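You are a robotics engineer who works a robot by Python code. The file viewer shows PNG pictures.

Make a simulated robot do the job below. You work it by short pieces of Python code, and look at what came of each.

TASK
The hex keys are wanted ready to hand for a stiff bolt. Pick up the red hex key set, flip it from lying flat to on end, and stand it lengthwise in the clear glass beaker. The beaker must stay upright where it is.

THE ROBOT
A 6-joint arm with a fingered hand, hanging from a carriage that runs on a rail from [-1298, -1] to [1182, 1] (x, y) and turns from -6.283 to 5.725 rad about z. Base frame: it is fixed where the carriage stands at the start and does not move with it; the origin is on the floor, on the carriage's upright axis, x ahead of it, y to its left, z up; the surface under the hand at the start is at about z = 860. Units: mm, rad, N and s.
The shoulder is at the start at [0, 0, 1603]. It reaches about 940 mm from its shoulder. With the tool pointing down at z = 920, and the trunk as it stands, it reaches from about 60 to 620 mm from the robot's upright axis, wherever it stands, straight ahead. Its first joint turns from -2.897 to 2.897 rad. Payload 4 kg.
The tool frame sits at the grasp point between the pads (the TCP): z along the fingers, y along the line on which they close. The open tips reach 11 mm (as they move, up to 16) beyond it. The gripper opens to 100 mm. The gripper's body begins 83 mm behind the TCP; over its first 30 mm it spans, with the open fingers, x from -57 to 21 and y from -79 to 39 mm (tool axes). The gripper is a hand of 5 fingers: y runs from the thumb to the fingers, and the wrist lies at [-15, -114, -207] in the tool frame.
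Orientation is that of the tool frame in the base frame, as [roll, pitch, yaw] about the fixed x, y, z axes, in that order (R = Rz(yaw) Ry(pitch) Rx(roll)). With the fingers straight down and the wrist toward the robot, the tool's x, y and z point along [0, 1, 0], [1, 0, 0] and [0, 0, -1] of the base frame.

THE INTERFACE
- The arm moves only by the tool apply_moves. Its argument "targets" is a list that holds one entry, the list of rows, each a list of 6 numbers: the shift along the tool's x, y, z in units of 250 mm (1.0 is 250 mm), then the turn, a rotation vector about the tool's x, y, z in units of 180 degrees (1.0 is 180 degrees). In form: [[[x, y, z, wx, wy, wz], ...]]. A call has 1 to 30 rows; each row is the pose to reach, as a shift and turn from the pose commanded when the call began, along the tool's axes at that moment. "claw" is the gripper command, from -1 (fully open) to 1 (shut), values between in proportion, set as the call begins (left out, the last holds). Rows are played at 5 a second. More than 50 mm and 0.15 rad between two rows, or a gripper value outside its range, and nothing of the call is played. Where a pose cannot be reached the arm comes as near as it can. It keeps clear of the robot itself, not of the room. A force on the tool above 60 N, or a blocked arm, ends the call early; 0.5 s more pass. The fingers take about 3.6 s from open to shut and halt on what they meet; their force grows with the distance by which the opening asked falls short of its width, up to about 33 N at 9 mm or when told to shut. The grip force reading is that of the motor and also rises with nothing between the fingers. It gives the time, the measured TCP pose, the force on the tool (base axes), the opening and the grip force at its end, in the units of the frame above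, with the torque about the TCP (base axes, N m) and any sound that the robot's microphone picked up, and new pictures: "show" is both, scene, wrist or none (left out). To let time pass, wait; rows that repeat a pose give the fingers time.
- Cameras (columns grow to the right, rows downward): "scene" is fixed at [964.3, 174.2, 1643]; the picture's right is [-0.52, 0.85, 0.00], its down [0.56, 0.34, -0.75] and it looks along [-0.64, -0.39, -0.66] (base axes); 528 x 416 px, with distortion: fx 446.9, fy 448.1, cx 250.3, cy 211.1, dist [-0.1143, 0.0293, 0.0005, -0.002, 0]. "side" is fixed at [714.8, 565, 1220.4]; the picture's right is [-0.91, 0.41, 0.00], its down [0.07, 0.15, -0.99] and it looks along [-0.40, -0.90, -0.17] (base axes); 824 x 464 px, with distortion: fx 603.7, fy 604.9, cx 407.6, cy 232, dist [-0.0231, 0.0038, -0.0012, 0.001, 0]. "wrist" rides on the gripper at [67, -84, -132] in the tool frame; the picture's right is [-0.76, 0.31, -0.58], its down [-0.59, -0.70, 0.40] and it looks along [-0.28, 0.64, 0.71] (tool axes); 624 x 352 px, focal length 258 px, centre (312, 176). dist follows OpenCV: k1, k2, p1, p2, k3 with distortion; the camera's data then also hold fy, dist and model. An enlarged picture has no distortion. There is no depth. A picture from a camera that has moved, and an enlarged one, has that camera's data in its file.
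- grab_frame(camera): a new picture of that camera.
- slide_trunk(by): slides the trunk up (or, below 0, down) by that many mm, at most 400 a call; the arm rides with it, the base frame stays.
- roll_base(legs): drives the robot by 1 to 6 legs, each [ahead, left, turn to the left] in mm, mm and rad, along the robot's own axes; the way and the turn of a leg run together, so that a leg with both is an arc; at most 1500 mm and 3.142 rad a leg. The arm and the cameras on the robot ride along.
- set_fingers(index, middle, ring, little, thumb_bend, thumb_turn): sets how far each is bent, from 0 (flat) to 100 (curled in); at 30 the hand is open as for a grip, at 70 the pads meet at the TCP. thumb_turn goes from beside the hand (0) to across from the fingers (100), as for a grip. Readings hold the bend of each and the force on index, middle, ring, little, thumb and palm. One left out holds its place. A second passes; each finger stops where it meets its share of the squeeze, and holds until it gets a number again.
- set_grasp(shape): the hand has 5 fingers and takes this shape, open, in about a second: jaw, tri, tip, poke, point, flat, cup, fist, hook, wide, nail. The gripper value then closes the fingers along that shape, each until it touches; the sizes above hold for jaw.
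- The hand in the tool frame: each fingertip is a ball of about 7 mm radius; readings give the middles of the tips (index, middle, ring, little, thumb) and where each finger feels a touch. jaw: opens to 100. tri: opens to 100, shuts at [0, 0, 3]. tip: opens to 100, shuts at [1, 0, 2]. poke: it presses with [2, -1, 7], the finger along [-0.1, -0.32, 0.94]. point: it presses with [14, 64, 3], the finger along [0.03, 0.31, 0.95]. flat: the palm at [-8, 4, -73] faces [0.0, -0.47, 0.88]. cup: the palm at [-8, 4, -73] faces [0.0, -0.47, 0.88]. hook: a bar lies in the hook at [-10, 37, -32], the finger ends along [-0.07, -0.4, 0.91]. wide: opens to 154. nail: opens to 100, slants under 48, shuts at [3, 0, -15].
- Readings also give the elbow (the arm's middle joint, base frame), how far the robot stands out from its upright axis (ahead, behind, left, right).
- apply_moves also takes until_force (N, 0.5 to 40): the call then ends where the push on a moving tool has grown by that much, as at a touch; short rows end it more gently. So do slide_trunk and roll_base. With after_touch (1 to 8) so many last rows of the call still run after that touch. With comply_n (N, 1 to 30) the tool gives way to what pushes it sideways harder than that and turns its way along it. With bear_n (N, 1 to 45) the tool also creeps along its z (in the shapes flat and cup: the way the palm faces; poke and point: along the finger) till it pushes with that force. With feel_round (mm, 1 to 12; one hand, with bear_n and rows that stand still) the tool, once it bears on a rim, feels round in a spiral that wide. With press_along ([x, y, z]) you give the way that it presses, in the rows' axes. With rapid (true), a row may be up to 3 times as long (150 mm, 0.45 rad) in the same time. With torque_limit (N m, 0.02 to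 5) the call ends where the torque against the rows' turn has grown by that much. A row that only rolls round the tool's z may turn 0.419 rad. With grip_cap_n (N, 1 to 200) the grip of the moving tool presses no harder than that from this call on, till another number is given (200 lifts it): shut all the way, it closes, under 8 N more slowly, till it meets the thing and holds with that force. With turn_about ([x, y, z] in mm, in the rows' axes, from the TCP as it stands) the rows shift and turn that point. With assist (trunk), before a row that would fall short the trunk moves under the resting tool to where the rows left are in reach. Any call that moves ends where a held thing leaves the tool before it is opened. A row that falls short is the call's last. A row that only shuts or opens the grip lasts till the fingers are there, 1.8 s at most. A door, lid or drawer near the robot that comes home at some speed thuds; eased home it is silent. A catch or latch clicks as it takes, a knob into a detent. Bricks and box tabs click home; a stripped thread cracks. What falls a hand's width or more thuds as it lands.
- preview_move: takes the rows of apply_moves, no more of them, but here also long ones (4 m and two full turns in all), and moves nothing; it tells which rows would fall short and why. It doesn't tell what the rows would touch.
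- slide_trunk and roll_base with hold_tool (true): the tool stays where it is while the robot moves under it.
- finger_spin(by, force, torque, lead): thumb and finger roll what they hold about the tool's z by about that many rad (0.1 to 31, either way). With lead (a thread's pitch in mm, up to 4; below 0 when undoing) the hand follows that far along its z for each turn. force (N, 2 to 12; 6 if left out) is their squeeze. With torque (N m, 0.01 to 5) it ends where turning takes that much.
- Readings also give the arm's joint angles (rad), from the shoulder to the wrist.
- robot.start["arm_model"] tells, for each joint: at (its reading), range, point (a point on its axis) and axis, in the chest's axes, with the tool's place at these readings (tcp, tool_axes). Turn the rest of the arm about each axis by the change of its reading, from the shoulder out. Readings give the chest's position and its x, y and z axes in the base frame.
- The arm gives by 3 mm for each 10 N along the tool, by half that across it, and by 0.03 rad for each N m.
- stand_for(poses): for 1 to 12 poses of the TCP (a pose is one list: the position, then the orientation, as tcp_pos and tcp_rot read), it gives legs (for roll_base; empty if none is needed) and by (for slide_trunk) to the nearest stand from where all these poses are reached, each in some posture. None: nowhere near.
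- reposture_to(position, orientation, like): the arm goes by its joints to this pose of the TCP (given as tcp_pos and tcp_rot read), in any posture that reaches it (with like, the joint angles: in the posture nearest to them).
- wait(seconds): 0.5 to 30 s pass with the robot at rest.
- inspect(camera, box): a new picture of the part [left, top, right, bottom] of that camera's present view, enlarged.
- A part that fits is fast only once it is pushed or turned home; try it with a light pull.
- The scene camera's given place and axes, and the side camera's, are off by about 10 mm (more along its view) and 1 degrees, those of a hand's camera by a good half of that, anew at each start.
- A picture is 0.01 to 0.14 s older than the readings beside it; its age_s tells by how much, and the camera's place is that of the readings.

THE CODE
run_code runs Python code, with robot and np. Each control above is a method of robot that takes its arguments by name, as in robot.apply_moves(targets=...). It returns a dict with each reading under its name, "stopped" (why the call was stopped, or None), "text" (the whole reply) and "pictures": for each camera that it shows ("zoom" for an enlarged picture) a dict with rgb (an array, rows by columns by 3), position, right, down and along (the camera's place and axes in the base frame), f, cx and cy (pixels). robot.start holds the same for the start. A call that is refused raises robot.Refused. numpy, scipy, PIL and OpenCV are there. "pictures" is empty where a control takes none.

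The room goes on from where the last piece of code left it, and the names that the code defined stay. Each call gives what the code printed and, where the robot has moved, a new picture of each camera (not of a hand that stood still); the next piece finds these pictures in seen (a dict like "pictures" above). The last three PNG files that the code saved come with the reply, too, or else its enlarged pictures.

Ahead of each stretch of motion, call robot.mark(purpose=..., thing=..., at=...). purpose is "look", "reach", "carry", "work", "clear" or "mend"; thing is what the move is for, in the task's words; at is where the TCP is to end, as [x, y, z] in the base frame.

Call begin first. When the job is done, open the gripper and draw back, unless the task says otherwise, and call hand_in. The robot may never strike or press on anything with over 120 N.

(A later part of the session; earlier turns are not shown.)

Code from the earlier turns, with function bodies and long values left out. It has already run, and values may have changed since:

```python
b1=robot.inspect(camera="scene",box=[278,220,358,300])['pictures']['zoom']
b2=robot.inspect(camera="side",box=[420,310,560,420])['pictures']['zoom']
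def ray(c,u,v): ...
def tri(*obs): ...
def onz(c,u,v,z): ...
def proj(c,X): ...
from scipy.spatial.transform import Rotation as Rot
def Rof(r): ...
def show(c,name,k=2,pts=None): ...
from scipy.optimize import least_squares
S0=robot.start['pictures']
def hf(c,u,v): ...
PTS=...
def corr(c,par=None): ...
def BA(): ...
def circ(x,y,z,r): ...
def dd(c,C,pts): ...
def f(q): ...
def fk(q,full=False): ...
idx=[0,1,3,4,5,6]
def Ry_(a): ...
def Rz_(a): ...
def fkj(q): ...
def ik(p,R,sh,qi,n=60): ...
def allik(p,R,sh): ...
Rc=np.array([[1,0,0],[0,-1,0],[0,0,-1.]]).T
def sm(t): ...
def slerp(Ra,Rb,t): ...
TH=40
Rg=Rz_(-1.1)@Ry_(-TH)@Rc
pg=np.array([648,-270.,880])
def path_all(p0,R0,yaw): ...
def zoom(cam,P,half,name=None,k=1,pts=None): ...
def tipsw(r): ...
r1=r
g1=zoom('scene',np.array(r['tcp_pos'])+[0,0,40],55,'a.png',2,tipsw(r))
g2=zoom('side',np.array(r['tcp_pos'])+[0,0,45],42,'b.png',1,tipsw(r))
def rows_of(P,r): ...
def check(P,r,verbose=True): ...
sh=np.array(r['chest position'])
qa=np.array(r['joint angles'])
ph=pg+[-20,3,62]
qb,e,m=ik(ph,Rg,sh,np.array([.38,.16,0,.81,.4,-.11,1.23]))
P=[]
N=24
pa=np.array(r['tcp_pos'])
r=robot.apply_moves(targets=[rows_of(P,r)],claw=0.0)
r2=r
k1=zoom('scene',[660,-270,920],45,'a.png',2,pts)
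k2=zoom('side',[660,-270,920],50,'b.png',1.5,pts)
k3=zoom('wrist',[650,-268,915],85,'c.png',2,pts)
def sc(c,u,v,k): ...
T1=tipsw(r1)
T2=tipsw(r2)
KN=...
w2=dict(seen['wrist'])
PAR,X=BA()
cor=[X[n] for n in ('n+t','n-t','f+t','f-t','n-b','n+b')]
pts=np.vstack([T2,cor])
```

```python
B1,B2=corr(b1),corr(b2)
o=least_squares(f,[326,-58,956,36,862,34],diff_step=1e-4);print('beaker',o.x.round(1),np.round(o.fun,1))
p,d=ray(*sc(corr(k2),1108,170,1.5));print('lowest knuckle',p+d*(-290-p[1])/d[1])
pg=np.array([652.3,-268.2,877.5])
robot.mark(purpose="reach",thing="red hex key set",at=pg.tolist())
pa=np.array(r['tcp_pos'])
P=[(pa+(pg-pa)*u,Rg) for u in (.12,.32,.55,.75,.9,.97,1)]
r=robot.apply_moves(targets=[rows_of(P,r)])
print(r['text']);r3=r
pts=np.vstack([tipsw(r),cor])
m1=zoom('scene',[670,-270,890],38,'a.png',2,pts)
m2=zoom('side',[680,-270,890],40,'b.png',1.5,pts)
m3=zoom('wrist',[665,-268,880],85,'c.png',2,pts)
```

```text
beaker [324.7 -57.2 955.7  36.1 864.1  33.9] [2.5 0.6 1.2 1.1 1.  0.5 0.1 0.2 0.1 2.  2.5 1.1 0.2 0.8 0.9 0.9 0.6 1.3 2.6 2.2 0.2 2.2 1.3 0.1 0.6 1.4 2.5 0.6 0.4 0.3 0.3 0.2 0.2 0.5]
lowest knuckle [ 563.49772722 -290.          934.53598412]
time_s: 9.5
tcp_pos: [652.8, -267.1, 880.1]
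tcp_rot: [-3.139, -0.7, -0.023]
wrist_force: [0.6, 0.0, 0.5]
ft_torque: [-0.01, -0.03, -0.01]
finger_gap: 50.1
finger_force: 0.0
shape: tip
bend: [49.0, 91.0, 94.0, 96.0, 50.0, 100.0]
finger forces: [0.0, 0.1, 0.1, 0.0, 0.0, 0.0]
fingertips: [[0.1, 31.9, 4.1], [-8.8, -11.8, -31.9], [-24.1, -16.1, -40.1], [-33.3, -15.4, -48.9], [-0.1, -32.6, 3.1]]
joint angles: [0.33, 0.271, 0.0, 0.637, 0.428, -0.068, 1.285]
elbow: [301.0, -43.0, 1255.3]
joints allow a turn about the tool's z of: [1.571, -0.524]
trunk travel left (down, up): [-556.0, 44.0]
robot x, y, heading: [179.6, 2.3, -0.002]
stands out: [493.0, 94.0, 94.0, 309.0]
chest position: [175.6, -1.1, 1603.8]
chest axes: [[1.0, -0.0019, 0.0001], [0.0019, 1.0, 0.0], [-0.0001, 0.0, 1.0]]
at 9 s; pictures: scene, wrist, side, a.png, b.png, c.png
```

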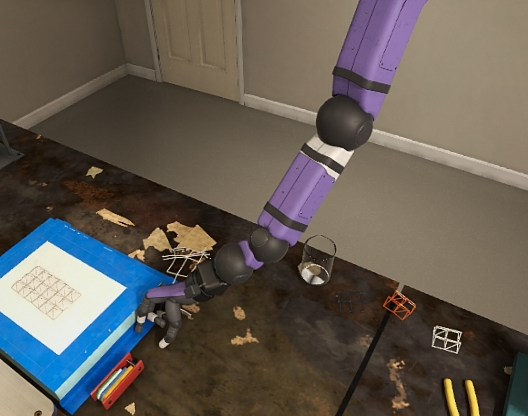

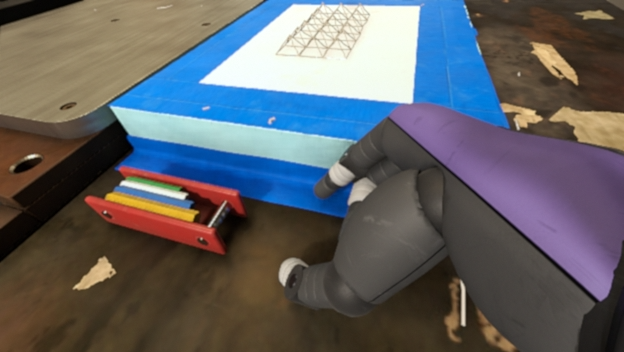

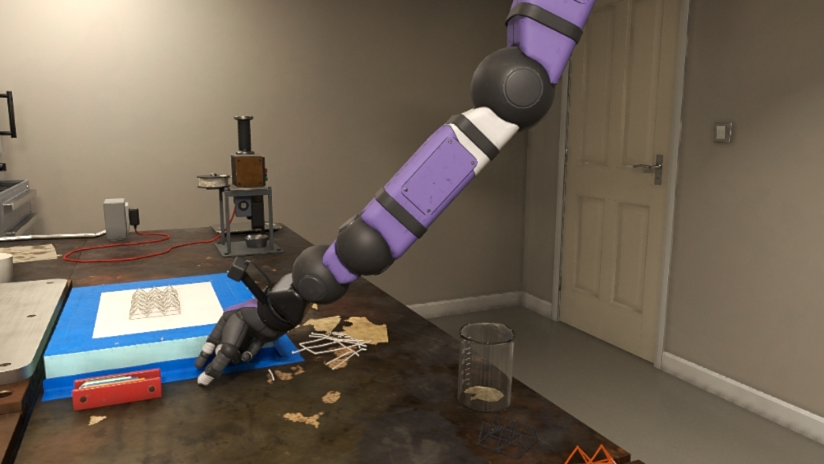

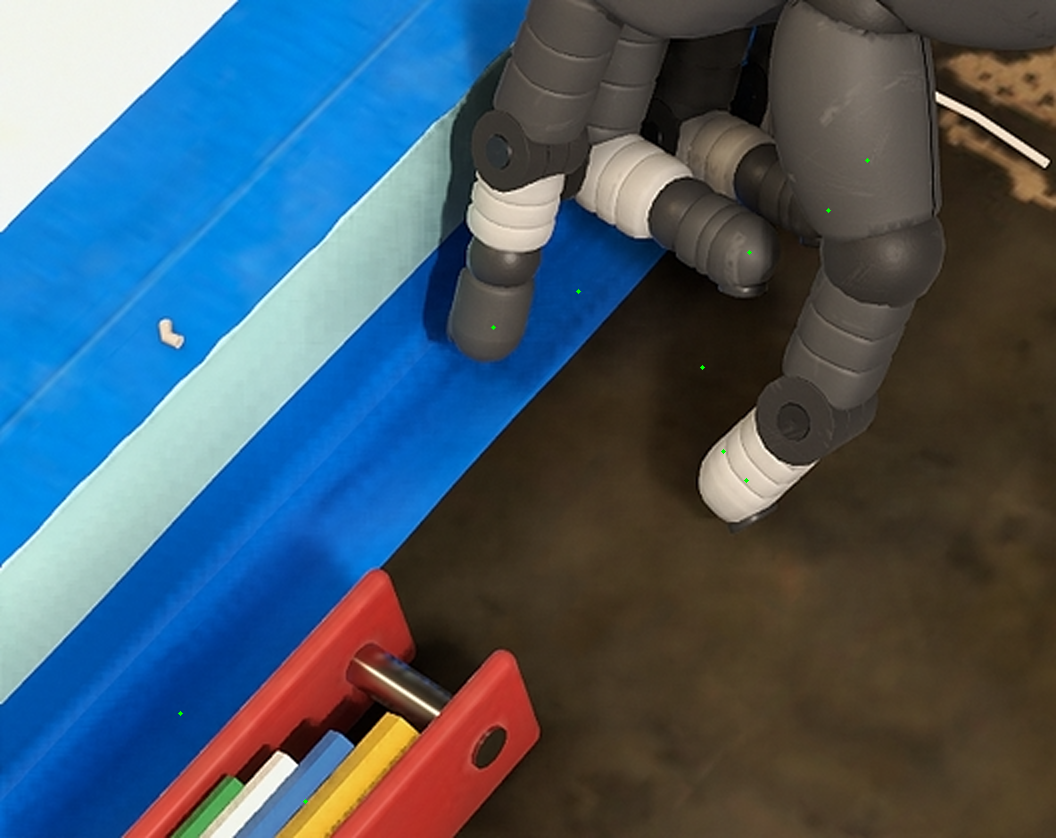

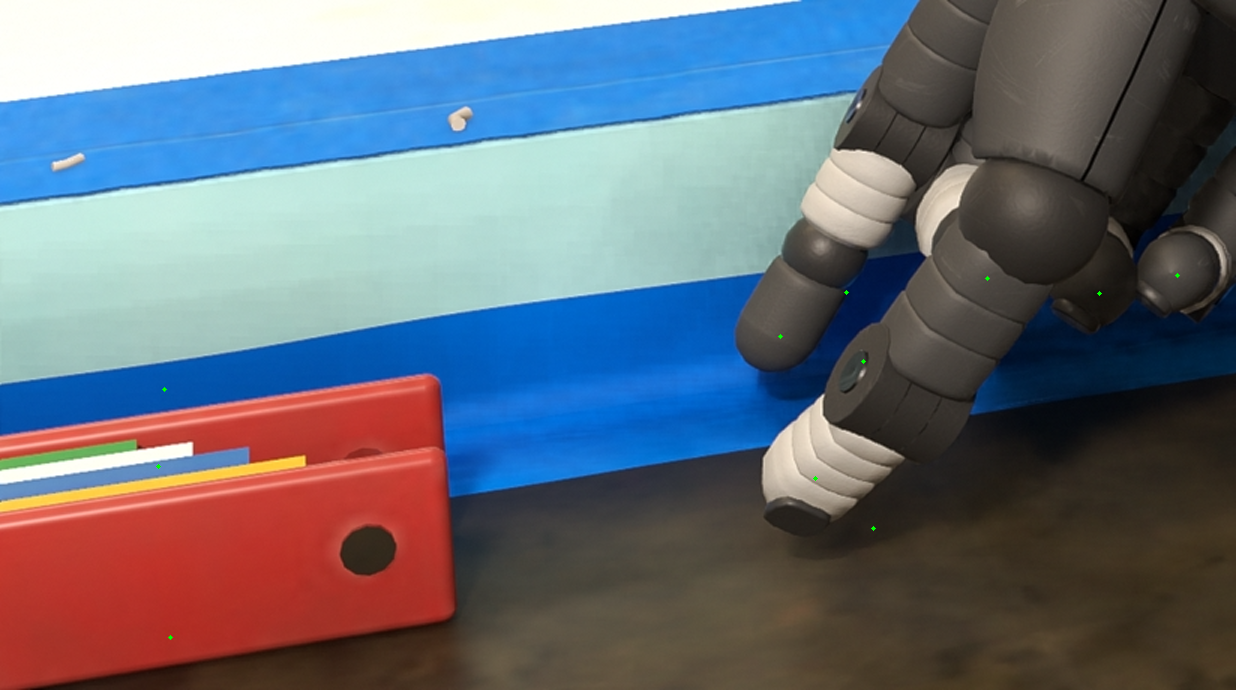

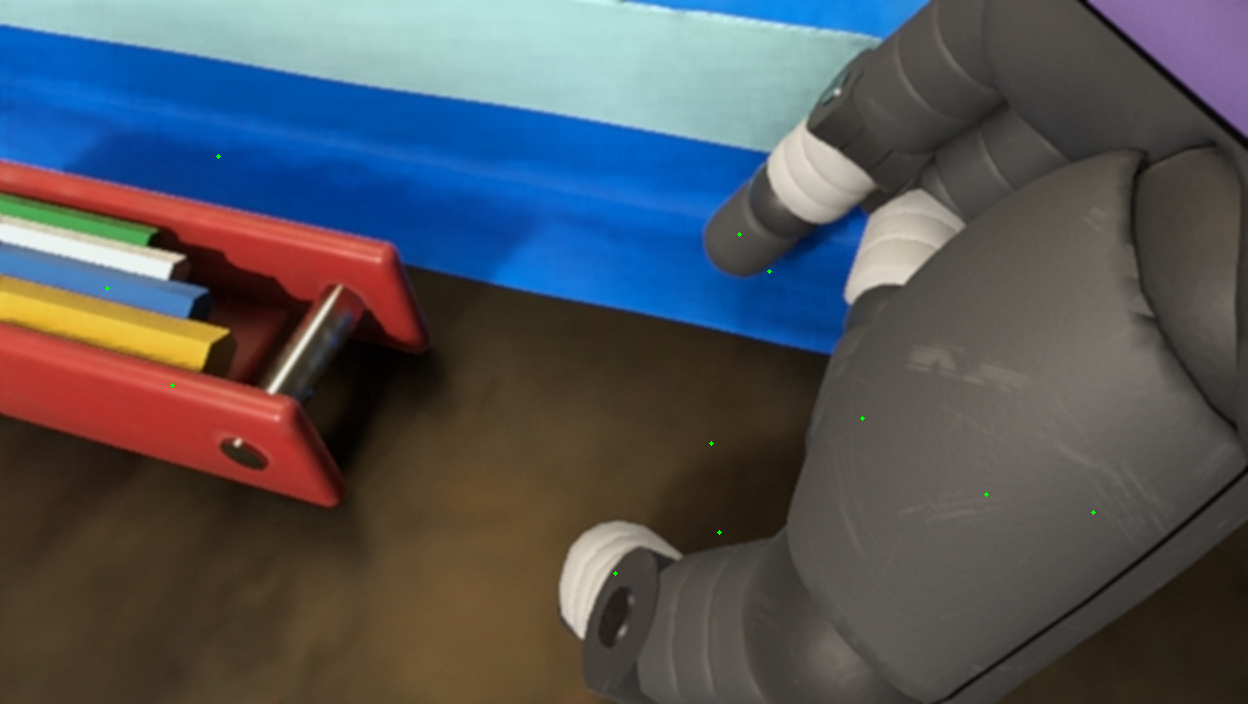

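```python
print('f-t',tri(hf(corr(m1),381,570),sc(corr(m2),434,376,1.5),hf(corr(m3),388,247)))
print('n-t',tri(hf(corr(m1),507,651),sc(corr(m2),441,449,1.5),hf(corr(m3),291,404)))
print('n-b',tri(hf(corr(m1),539,736),sc(corr(m2),454,618,1.5),hf(corr(m3),338,504)))
n1=zoom('scene',[760,-262,878],36,'a.png',2)
n2=zoom('side',[760,-262,878],36,'b.png',1.5)
n3=zoom('wrist',[750,-262,878],60,'c.png',2)
for cam in ('scene','side'):
    a=S0[cam]['rgb'].astype(float);b=seen[cam]['rgb'].astype(float)
    u,v=proj(corr(S0[cam]),np.array([325,-57,910.]))[0].astype(int)
    print(cam,'beaker diff',np.abs(a-b)[v-25:v+25,u-12:u+25].mean())
```

```text
f-t (array([ 708.7, -273.6,  888.5]), [0.2, 0.6, 0.8])
n-t (array([ 708.7, -242.7,  888.4]), [0.3, 0.7, 0.9])
n-b (array([ 708.9, -240.7,  861.2]), [0.7, 0.7, 1.3])
scene beaker diff 1.167027027027027
side beaker diff 1.5736936936936936
at 9 s; pictures: a.png, b.png, c.png
```

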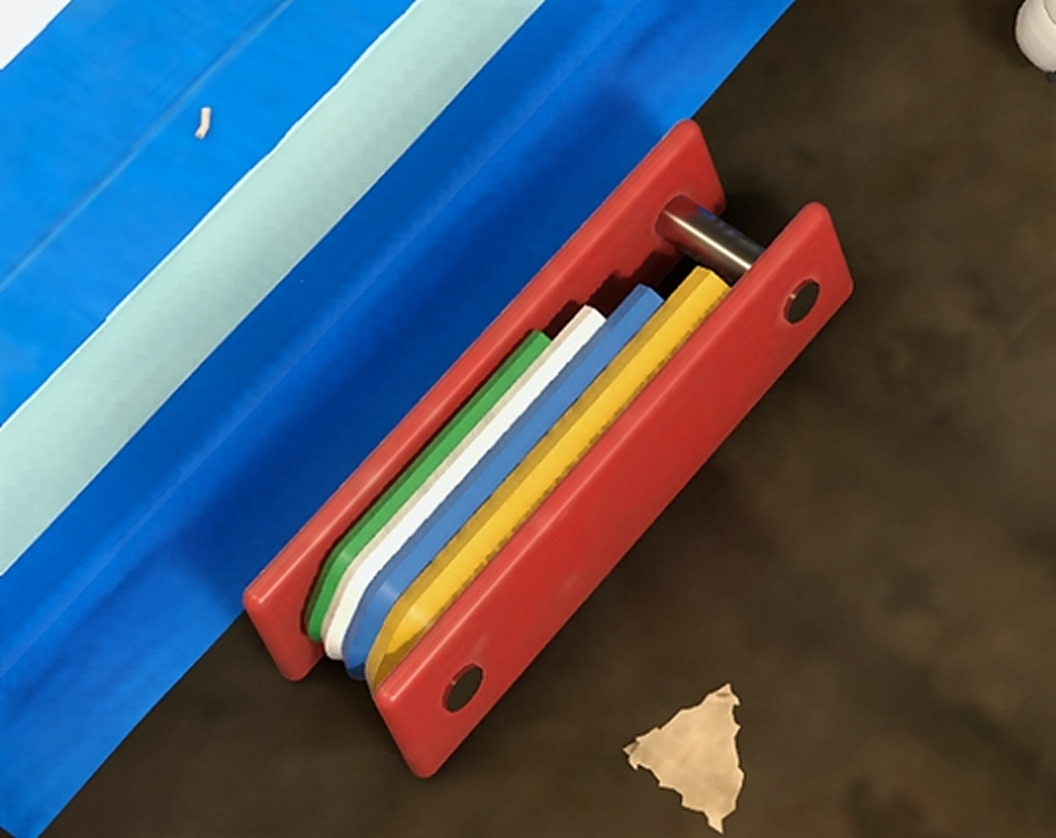

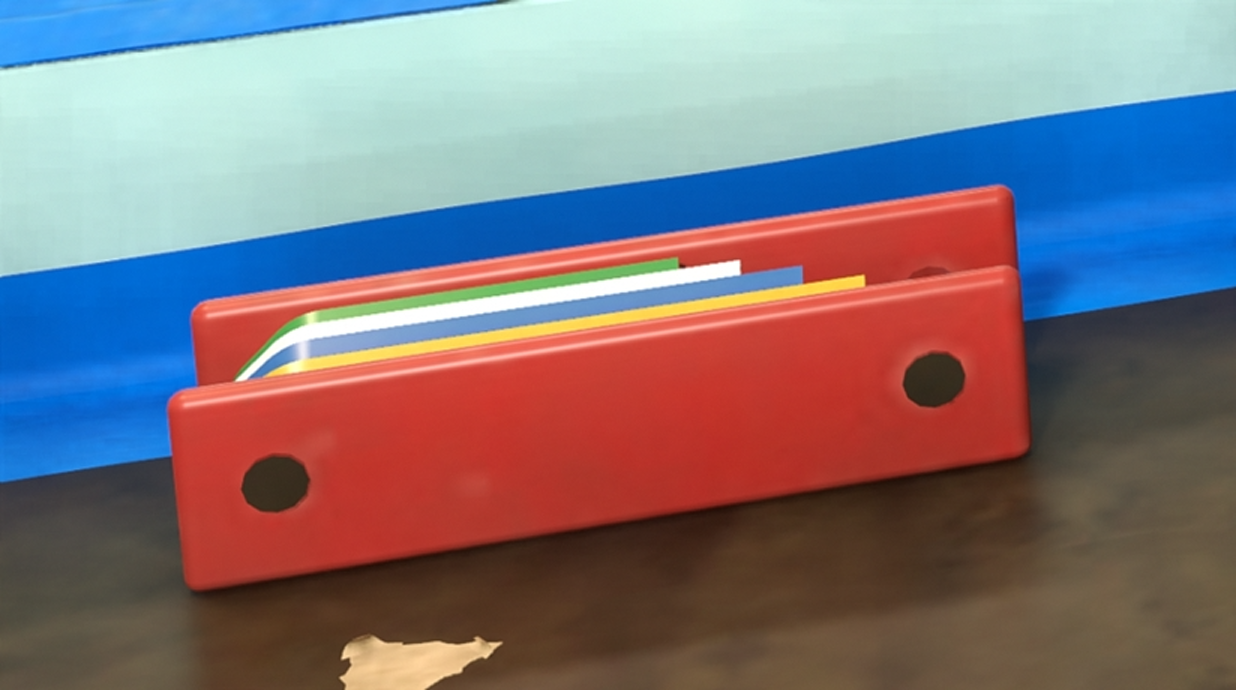

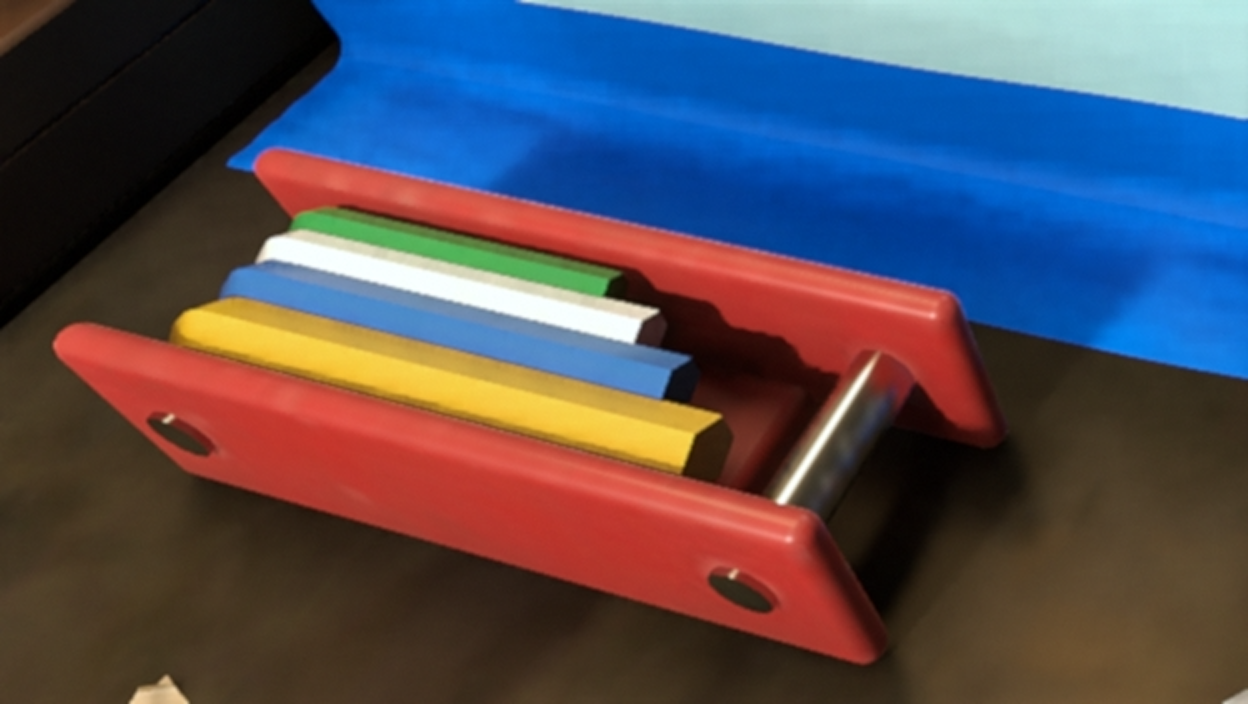

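```python
N1,N2,N3=corr(n1),corr(n2),corr(n3)
def t3(a,b,c): return tri(hf(N1,*a),sc(N2,*b,1.5),hf(N3,*c))
print('f+t',t3((250,598),(199,306),(264,157)))
print('n+t',t3((384,694),(175,396),(64,334)))
print('f-t',t3((687,123),(1006,189),(946,299)))
print('n-t',t3((817,206),(1012,271),(808,521)))
print('pin-',t3((803,302),(934,380),(740,593)))
print('pin+',t3((463,688),(275,484),(178,436)))
print('tips',tri(hf(corr(m1),489,325),sc(corr(m2),773,334,1.5),hf(corr(m3),742,238)),tri(hf(corr(m1),740,485),sc(corr(m2),806,476,1.5)),tipsw(r)[[0,4]])
for dz in (0,-20,-40):
    print(dz,ik(np.array([715,-258.5,877.]),Rg,np.array(r['chest position'])+[0,0,dz],np.array(r['joint angles'])))
print(robot.preview_move(targets=[rows_of([(np.array([715,-258.5,877.]),Rg)],r)])['text'])
```

```text
f+t (array([ 811.7, -274. ,  888.3]), [0.8, 0.8, 1.3])
n+t (array([ 811.7, -242.6,  888.6]), [1.0, 0.8, 1.3])
f-t (array([ 709. , -274. ,  887.9]), [0.5, 0.6, 1.0])
n-t (array([ 709.1, -242.9,  887.8]), [0.5, 0.6, 1.0])
pin- (array([ 720. , -238.9,  875.3]), [0.8, 0.7, 1.3])
pin+ (array([ 801.2, -239.4,  875.5]), [0.9, 0.5, 1.3])
tips (array([ 655.1, -299.4,  876.9]), [0.5, 1.1, 1.2]) (array([ 656.9, -234.5,  878.4]), [0.1, 0.1]) [[ 654.83692695 -299.04455707  876.96532264]
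 [ 655.415557   -234.54361407  877.7292202 ]]
0 (array([0.25524378, 0.63015112, 0.        , 0.03491   , 0.47487529, 0.16614   , 1.44180374]), np.float64(0.13049132244566036), np.float64(0.0))
-20 (array([0.25418876, 0.53812701, 0.        , 0.23059073, 0.48212818, 0.03441377, 1.38549084]), np.float64(0.03968369161184262), np.float64(0.1956807281671077))
-40 (array([ 0.25253087,  0.39178301,  0.        ,  0.58565963,  0.49187216, -0.15078608,  1.28894543]), np.float64(8.041358782296878e-06), np.float64(0.550749625826272))
would fall short: row 1 (row 1: the arm is stretched; short by 31.0 mm and 0.0 rad; the last pose is in reach with the trunk moved by -100.0 mm; with assist the robot looks for a place from which the rows are in reach)
fingertips at the last pose, as now bent (base frame): [[717.0, -290.0, 873.0], [687.0, -246.0, 895.0], [670.0, -241.0, 892.0], [658.0, -241.0, 892.0], [717.0, -225.0, 874.0]]
at 9 s; pictures: scene, wrist, side
```

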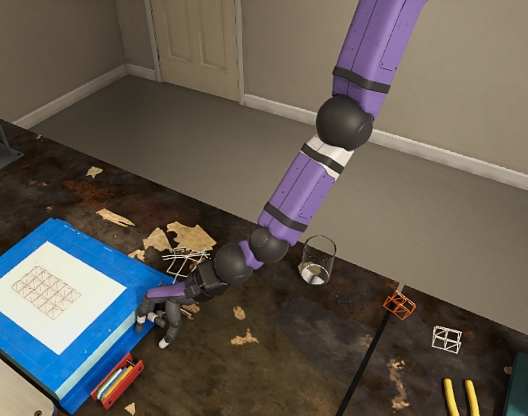

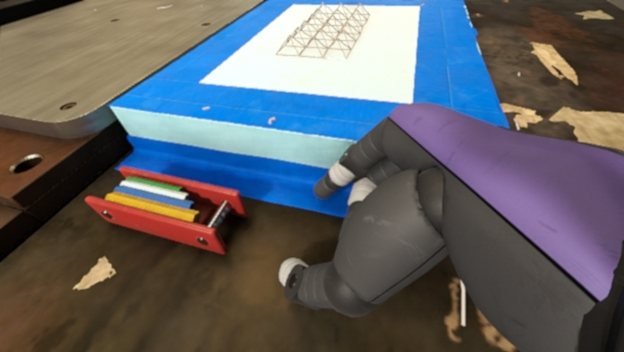

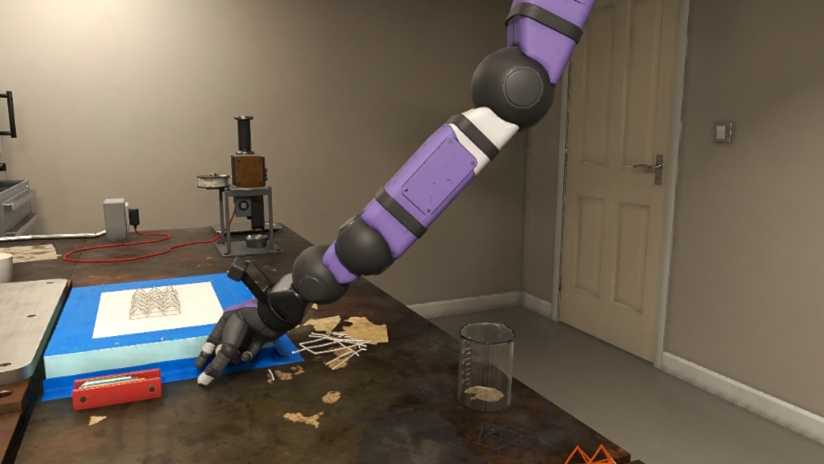

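```python
pg=np.array([715.2,-258.3,877.8]);Rg=Ry_(-TH)@Rc
robot.mark(purpose="reach",thing="red hex key set",at=pg.tolist())
r=robot.roll_base(legs=[[110,0,0]],hold_tool=True)
print(r['text'])
cor=np.array([[811.7,-274,888.3],[811.7,-242.6,888.6],[709,-274,887.9],[709.1,-242.9,887.8],[720,-238.9,875.3]])
pts=np.vstack([tipsw(r),cor])
m1=zoom('scene',[720,-265,885],42,'a.png',2,pts)
m2=zoom('side',[720,-265,885],42,'b.png',1.5,pts)
```

```text
time_s: 12.3
tcp_pos: [652.3, -267.2, 879.9]
tcp_rot: [-3.139, -0.7, -0.021]
wrist_force: [0.9, -0.8, 0.0]
ft_torque: [-0.01, 0.0, 0.02]
finger_gap: 50.1
finger_force: 0.0
shape: tip
bend: [49.0, 91.0, 94.0, 96.0, 50.0, 100.0]
finger forces: [0.0, 0.1, 0.0, 0.0, 0.0, 0.1]
fingertips: [[0.1, 31.9, 4.1], [-8.8, -11.8, -31.9], [-24.1, -16.1, -40.1], [-33.3, -15.4, -48.9], [-0.1, -32.6, 3.1]]
joint angles: [0.501, -0.065, 0.0, 1.084, 0.302, -0.138, 1.152]
elbow: [295.1, -5.8, 1230.8]
trunk travel left (down, up): [-556.0, 44.0]
robot x, y, heading: [285.0, 2.9, 0.003]
stands out: [383.0, 96.0, 96.0, 310.0]
chest position: [284.1, -0.2, 1602.7]
chest axes: [[1.0, -0.0002, -0.0001], [0.0002, 1.0, -0.0001], [0.0001, 0.0001, 1.0]]
at 12 s; pictures: scene, wrist, side, a.png, b.png
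```

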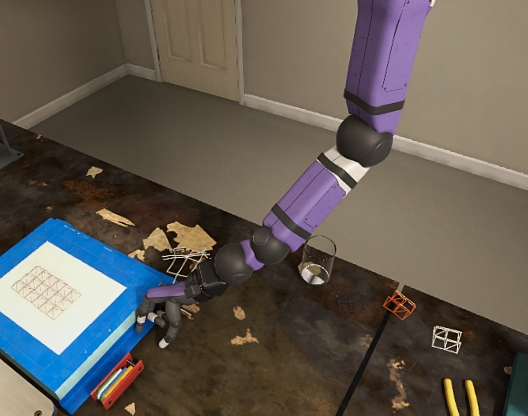

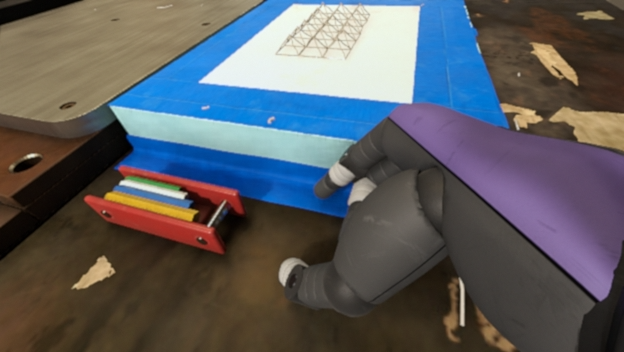

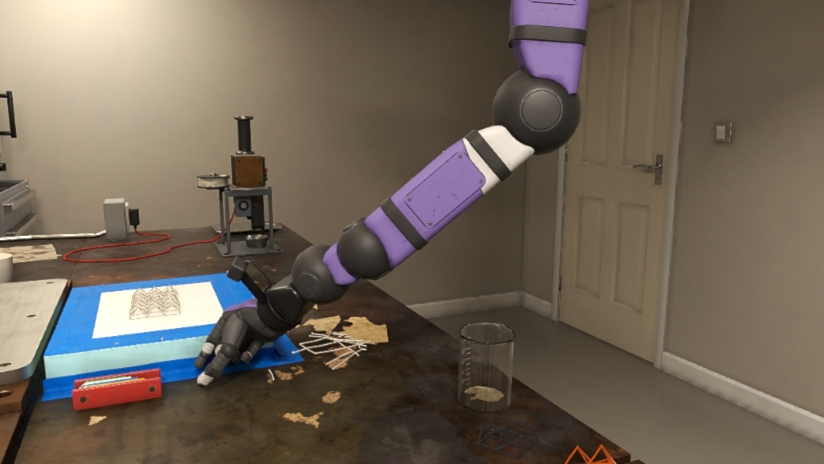

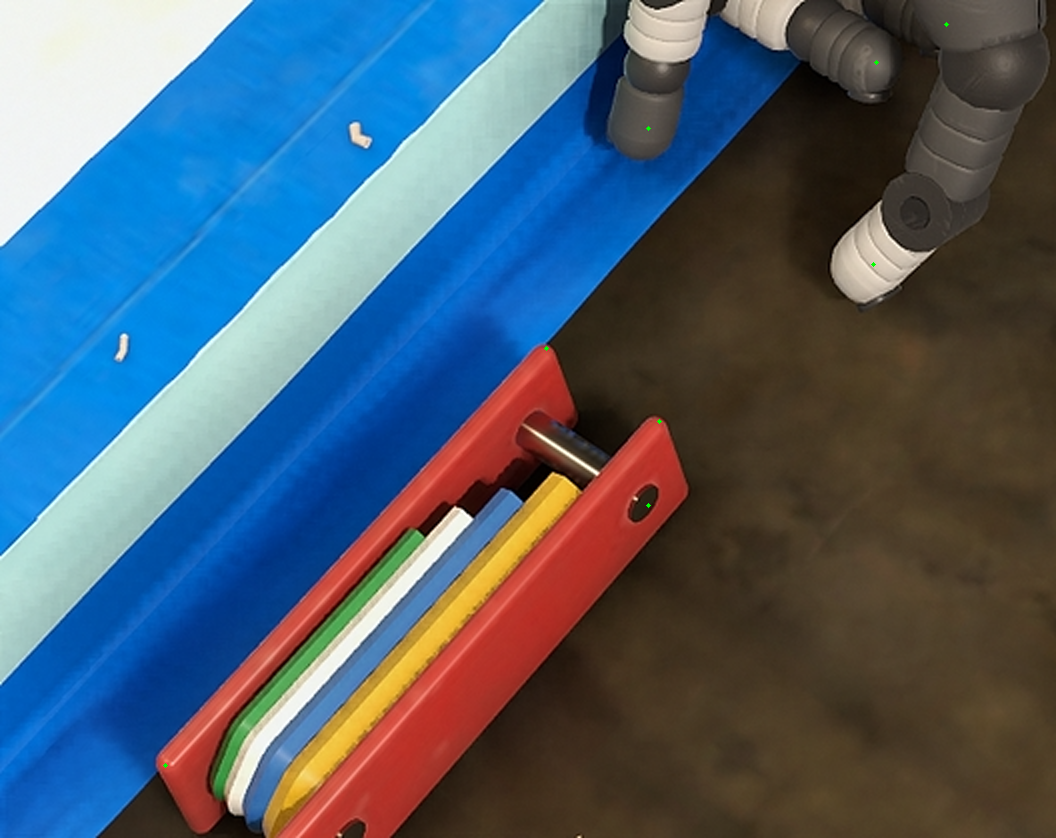

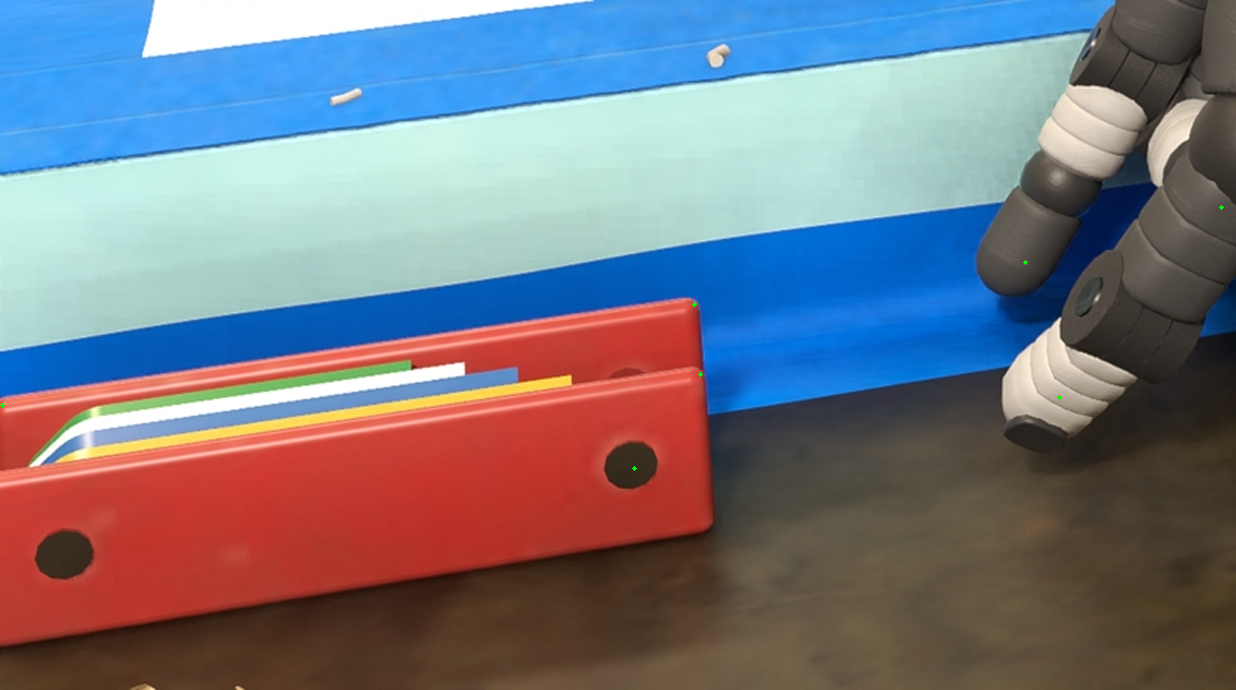

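```python
pa=np.array(r['tcp_pos']);Ra=Rof(r)
P=[]
for u,w in ((.1,.25),(.3,.65),(.55,.95),(.76,1),(.9,1),(.97,1),(1,1)):
    P.append((pa+(pg-pa)*[u,w,w],slerp(Ra,Rg,w)))
r=robot.apply_moves(targets=[rows_of(P,r)])
print(r['text']);print(tipsw(r)[[0,4]])
pts=np.vstack([tipsw(r),cor])
m1=zoom('scene',[730,-260,885],36,'a.png',2,pts)
m2=zoom('side',[730,-260,885],38,'b.png',1.5,pts)
m3=zoom('wrist',[730,-260,880],85,'c.png',2,pts)
```

```text
time_s: 14.0
tcp_pos: [716.4, -257.7, 877.6]
tcp_rot: [-3.137, -0.702, -0.005]
wrist_force: [-0.1, 0.1, 0.2]
ft_torque: [0.0, -0.01, -0.02]
finger_gap: 50.1
finger_force: 0.1
shape: tip
bend: [49.0, 91.0, 94.0, 96.0, 50.0, 100.0]
finger forces: [0.0, 0.1, 0.0, 0.1, 0.0, 0.0]
fingertips: [[0.1, 31.9, 4.1], [-8.8, -11.8, -31.9], [-24.1, -16.1, -40.1], [-33.3, -15.4, -48.9], [-0.1, -32.6, 3.1]]
joint angles: [0.374, 0.093, 0.0, 0.888, 0.386, -0.122, 1.222]
elbow: [349.7, -26.6, 1235.0]
joints allow a turn about the tool's z of: [1.745, -0.873]
trunk travel left (down, up): [-556.0, 44.0]
robot x, y, heading: [285.0, 2.9, 0.003]
stands out: [445.0, 94.0, 94.0, 301.0]
chest position: [284.2, -0.2, 1602.7]
chest axes: [[1.0, -0.0003, 0.0], [0.0003, 1.0, 0.0], [0.0, 0.0, 1.0]]
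[[ 719.05905262 -289.59452765  874.42217919]
 [ 718.39180136 -225.09565804  875.28275749]]
at 14 s; pictures: scene, wrist, side, a.png, b.png, c.png
```

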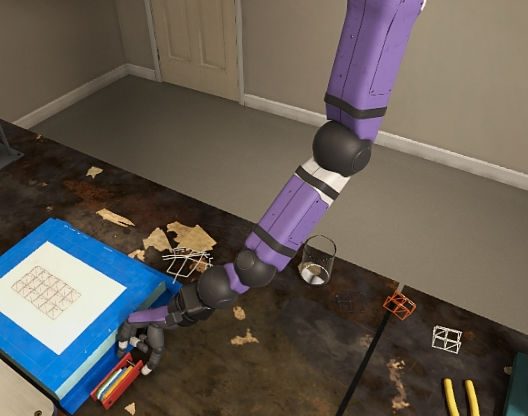

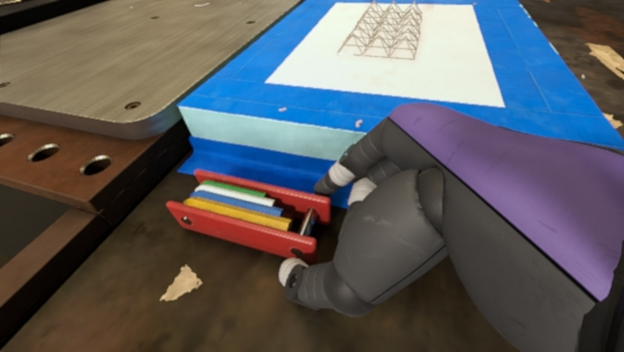

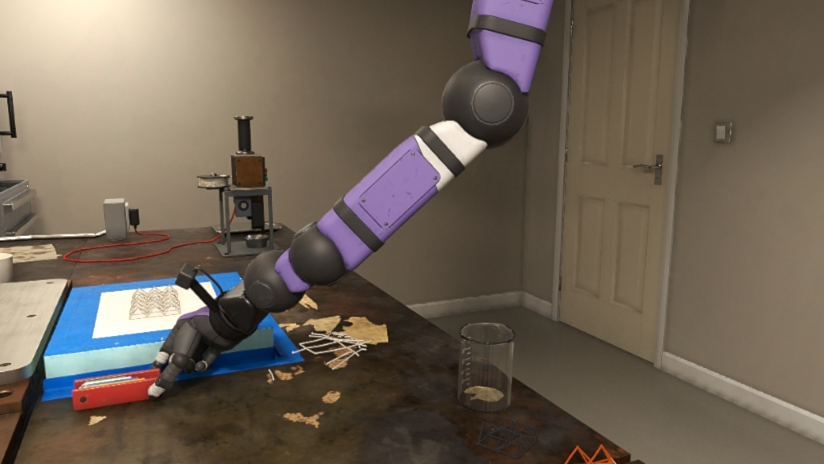

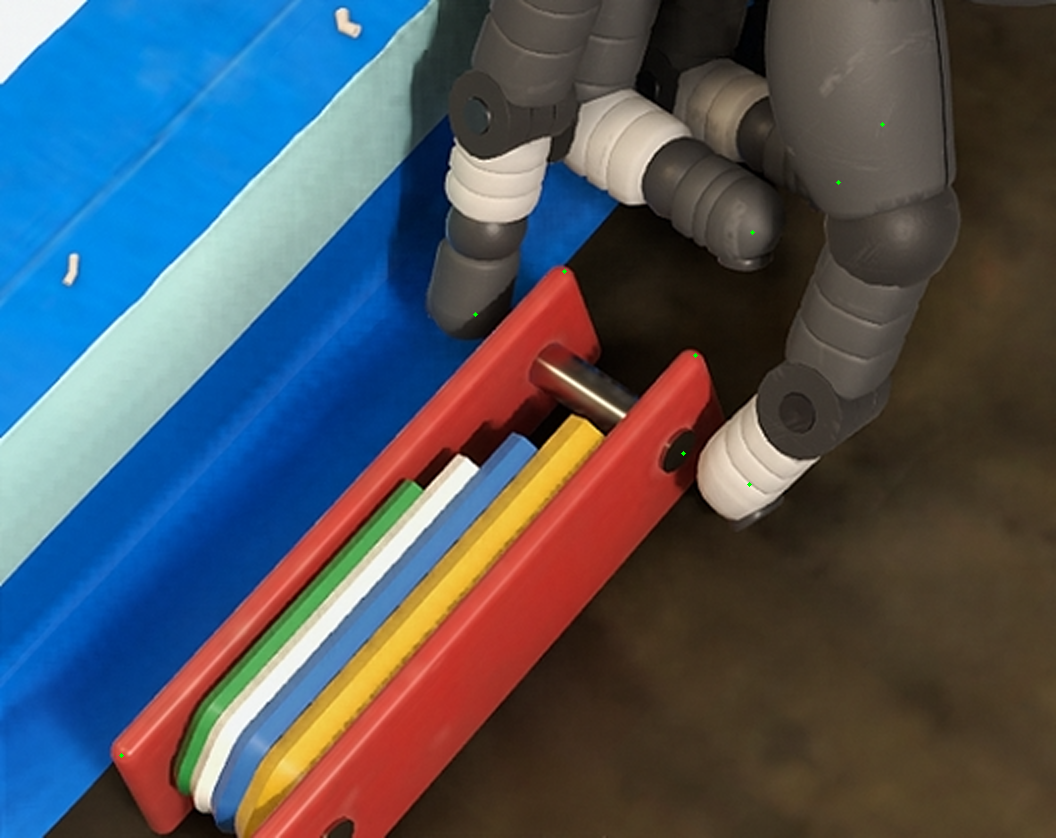

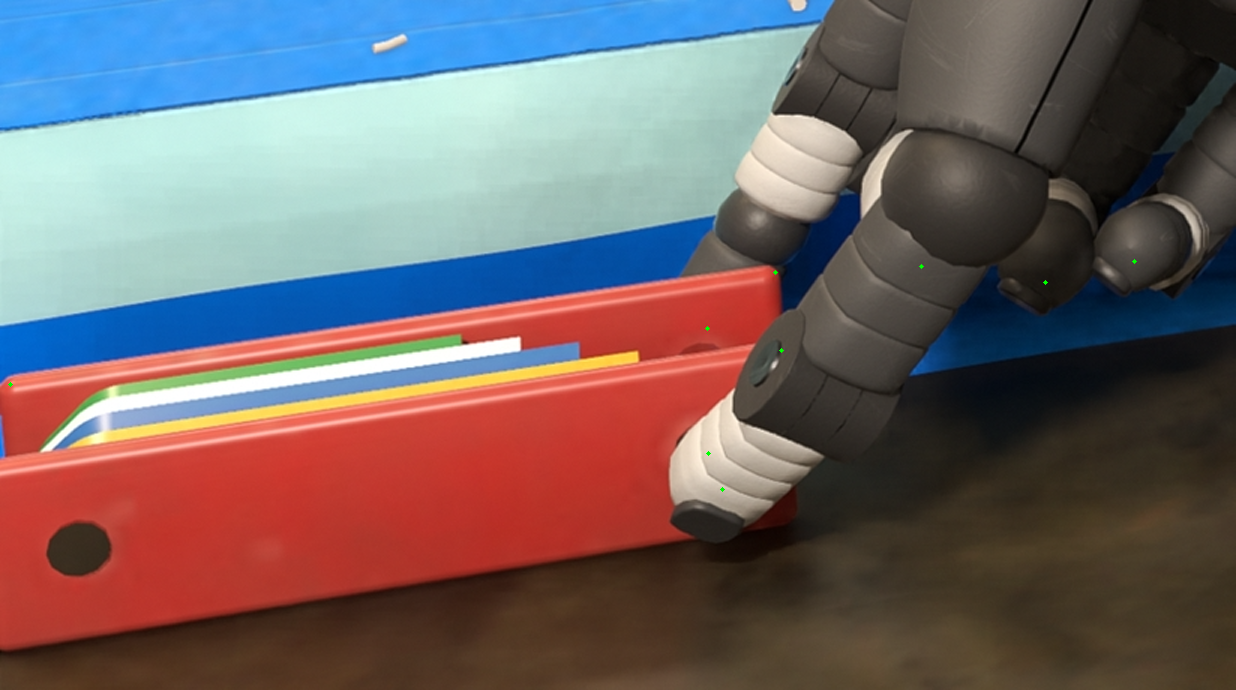

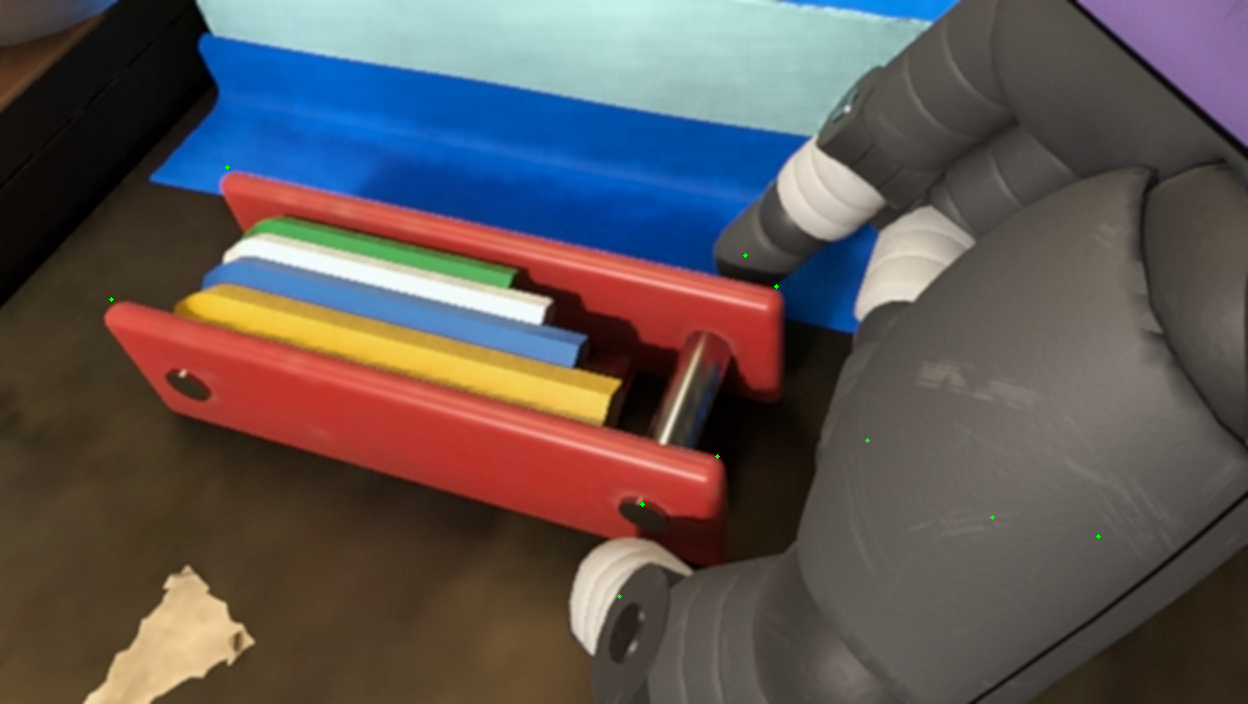

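```python
r=robot.apply_moves(targets=[[[0]*6]],claw=1.0)
print(r['text']);print(tipsw(r)[[0,4]]);rgrip=r
pts=np.vstack([tipsw(r),cor])
m1=zoom('scene',[745,-260,885],38,'a.png',2,pts)
m2=zoom('side',[745,-260,885],38,'b.png',1.5,pts)
m3=zoom('wrist',[730,-260,880],85,'c.png',2,pts)
```

```text
time_s: 15.7
tcp_pos: [716.2, -257.3, 877.4]
tcp_rot: [-3.137, -0.702, -0.005]
wrist_force: [-1.0, 0.9, 0.0]
mean force: [-0.12, 0.2, 0.12]
ft_torque: [0.04, -0.02, 0.04]
finger_gap: 26.9
finger_force: 32.7
shape: tip
bend: [59.0, 95.0, 97.0, 100.0, 55.0, 100.0]
finger forces: [30.3, 0.0, 0.1, 0.2, 30.5, 0.0]
fingertips: [[-0.5, 20.3, 3.8], [-8.6, -14.9, -37.5], [-22.7, -18.1, -47.1], [-32.1, -16.8, -55.3], [0.0, -23.7, 2.7]]
touch: [[0.5, 15.9, 3.6], -, -, -, [0.1, -19.2, 2.2]]
joint angles: [0.374, 0.093, 0.0, 0.888, 0.386, -0.122, 1.222]
elbow: [349.7, -26.6, 1235.0]
joints allow a turn about the tool's z of: [1.745, -0.873]
trunk travel left (down, up): [-556.0, 44.0]
robot x, y, heading: [285.0, 2.9, 0.003]
stands out: [444.0, 94.0, 94.0, 299.0]
chest position: [284.1, -0.1, 1602.7]
chest axes: [[1.0, -0.0002, 0.0], [0.0002, 1.0, 0.0001], [0.0, -0.0001, 1.0]]
[[ 718.23079848 -277.5927415   874.10447272]
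 [ 717.99174882 -233.59651224  875.42153997]]
at 16 s; pictures: scene, wrist, side, a.png, b.png, c.png
```

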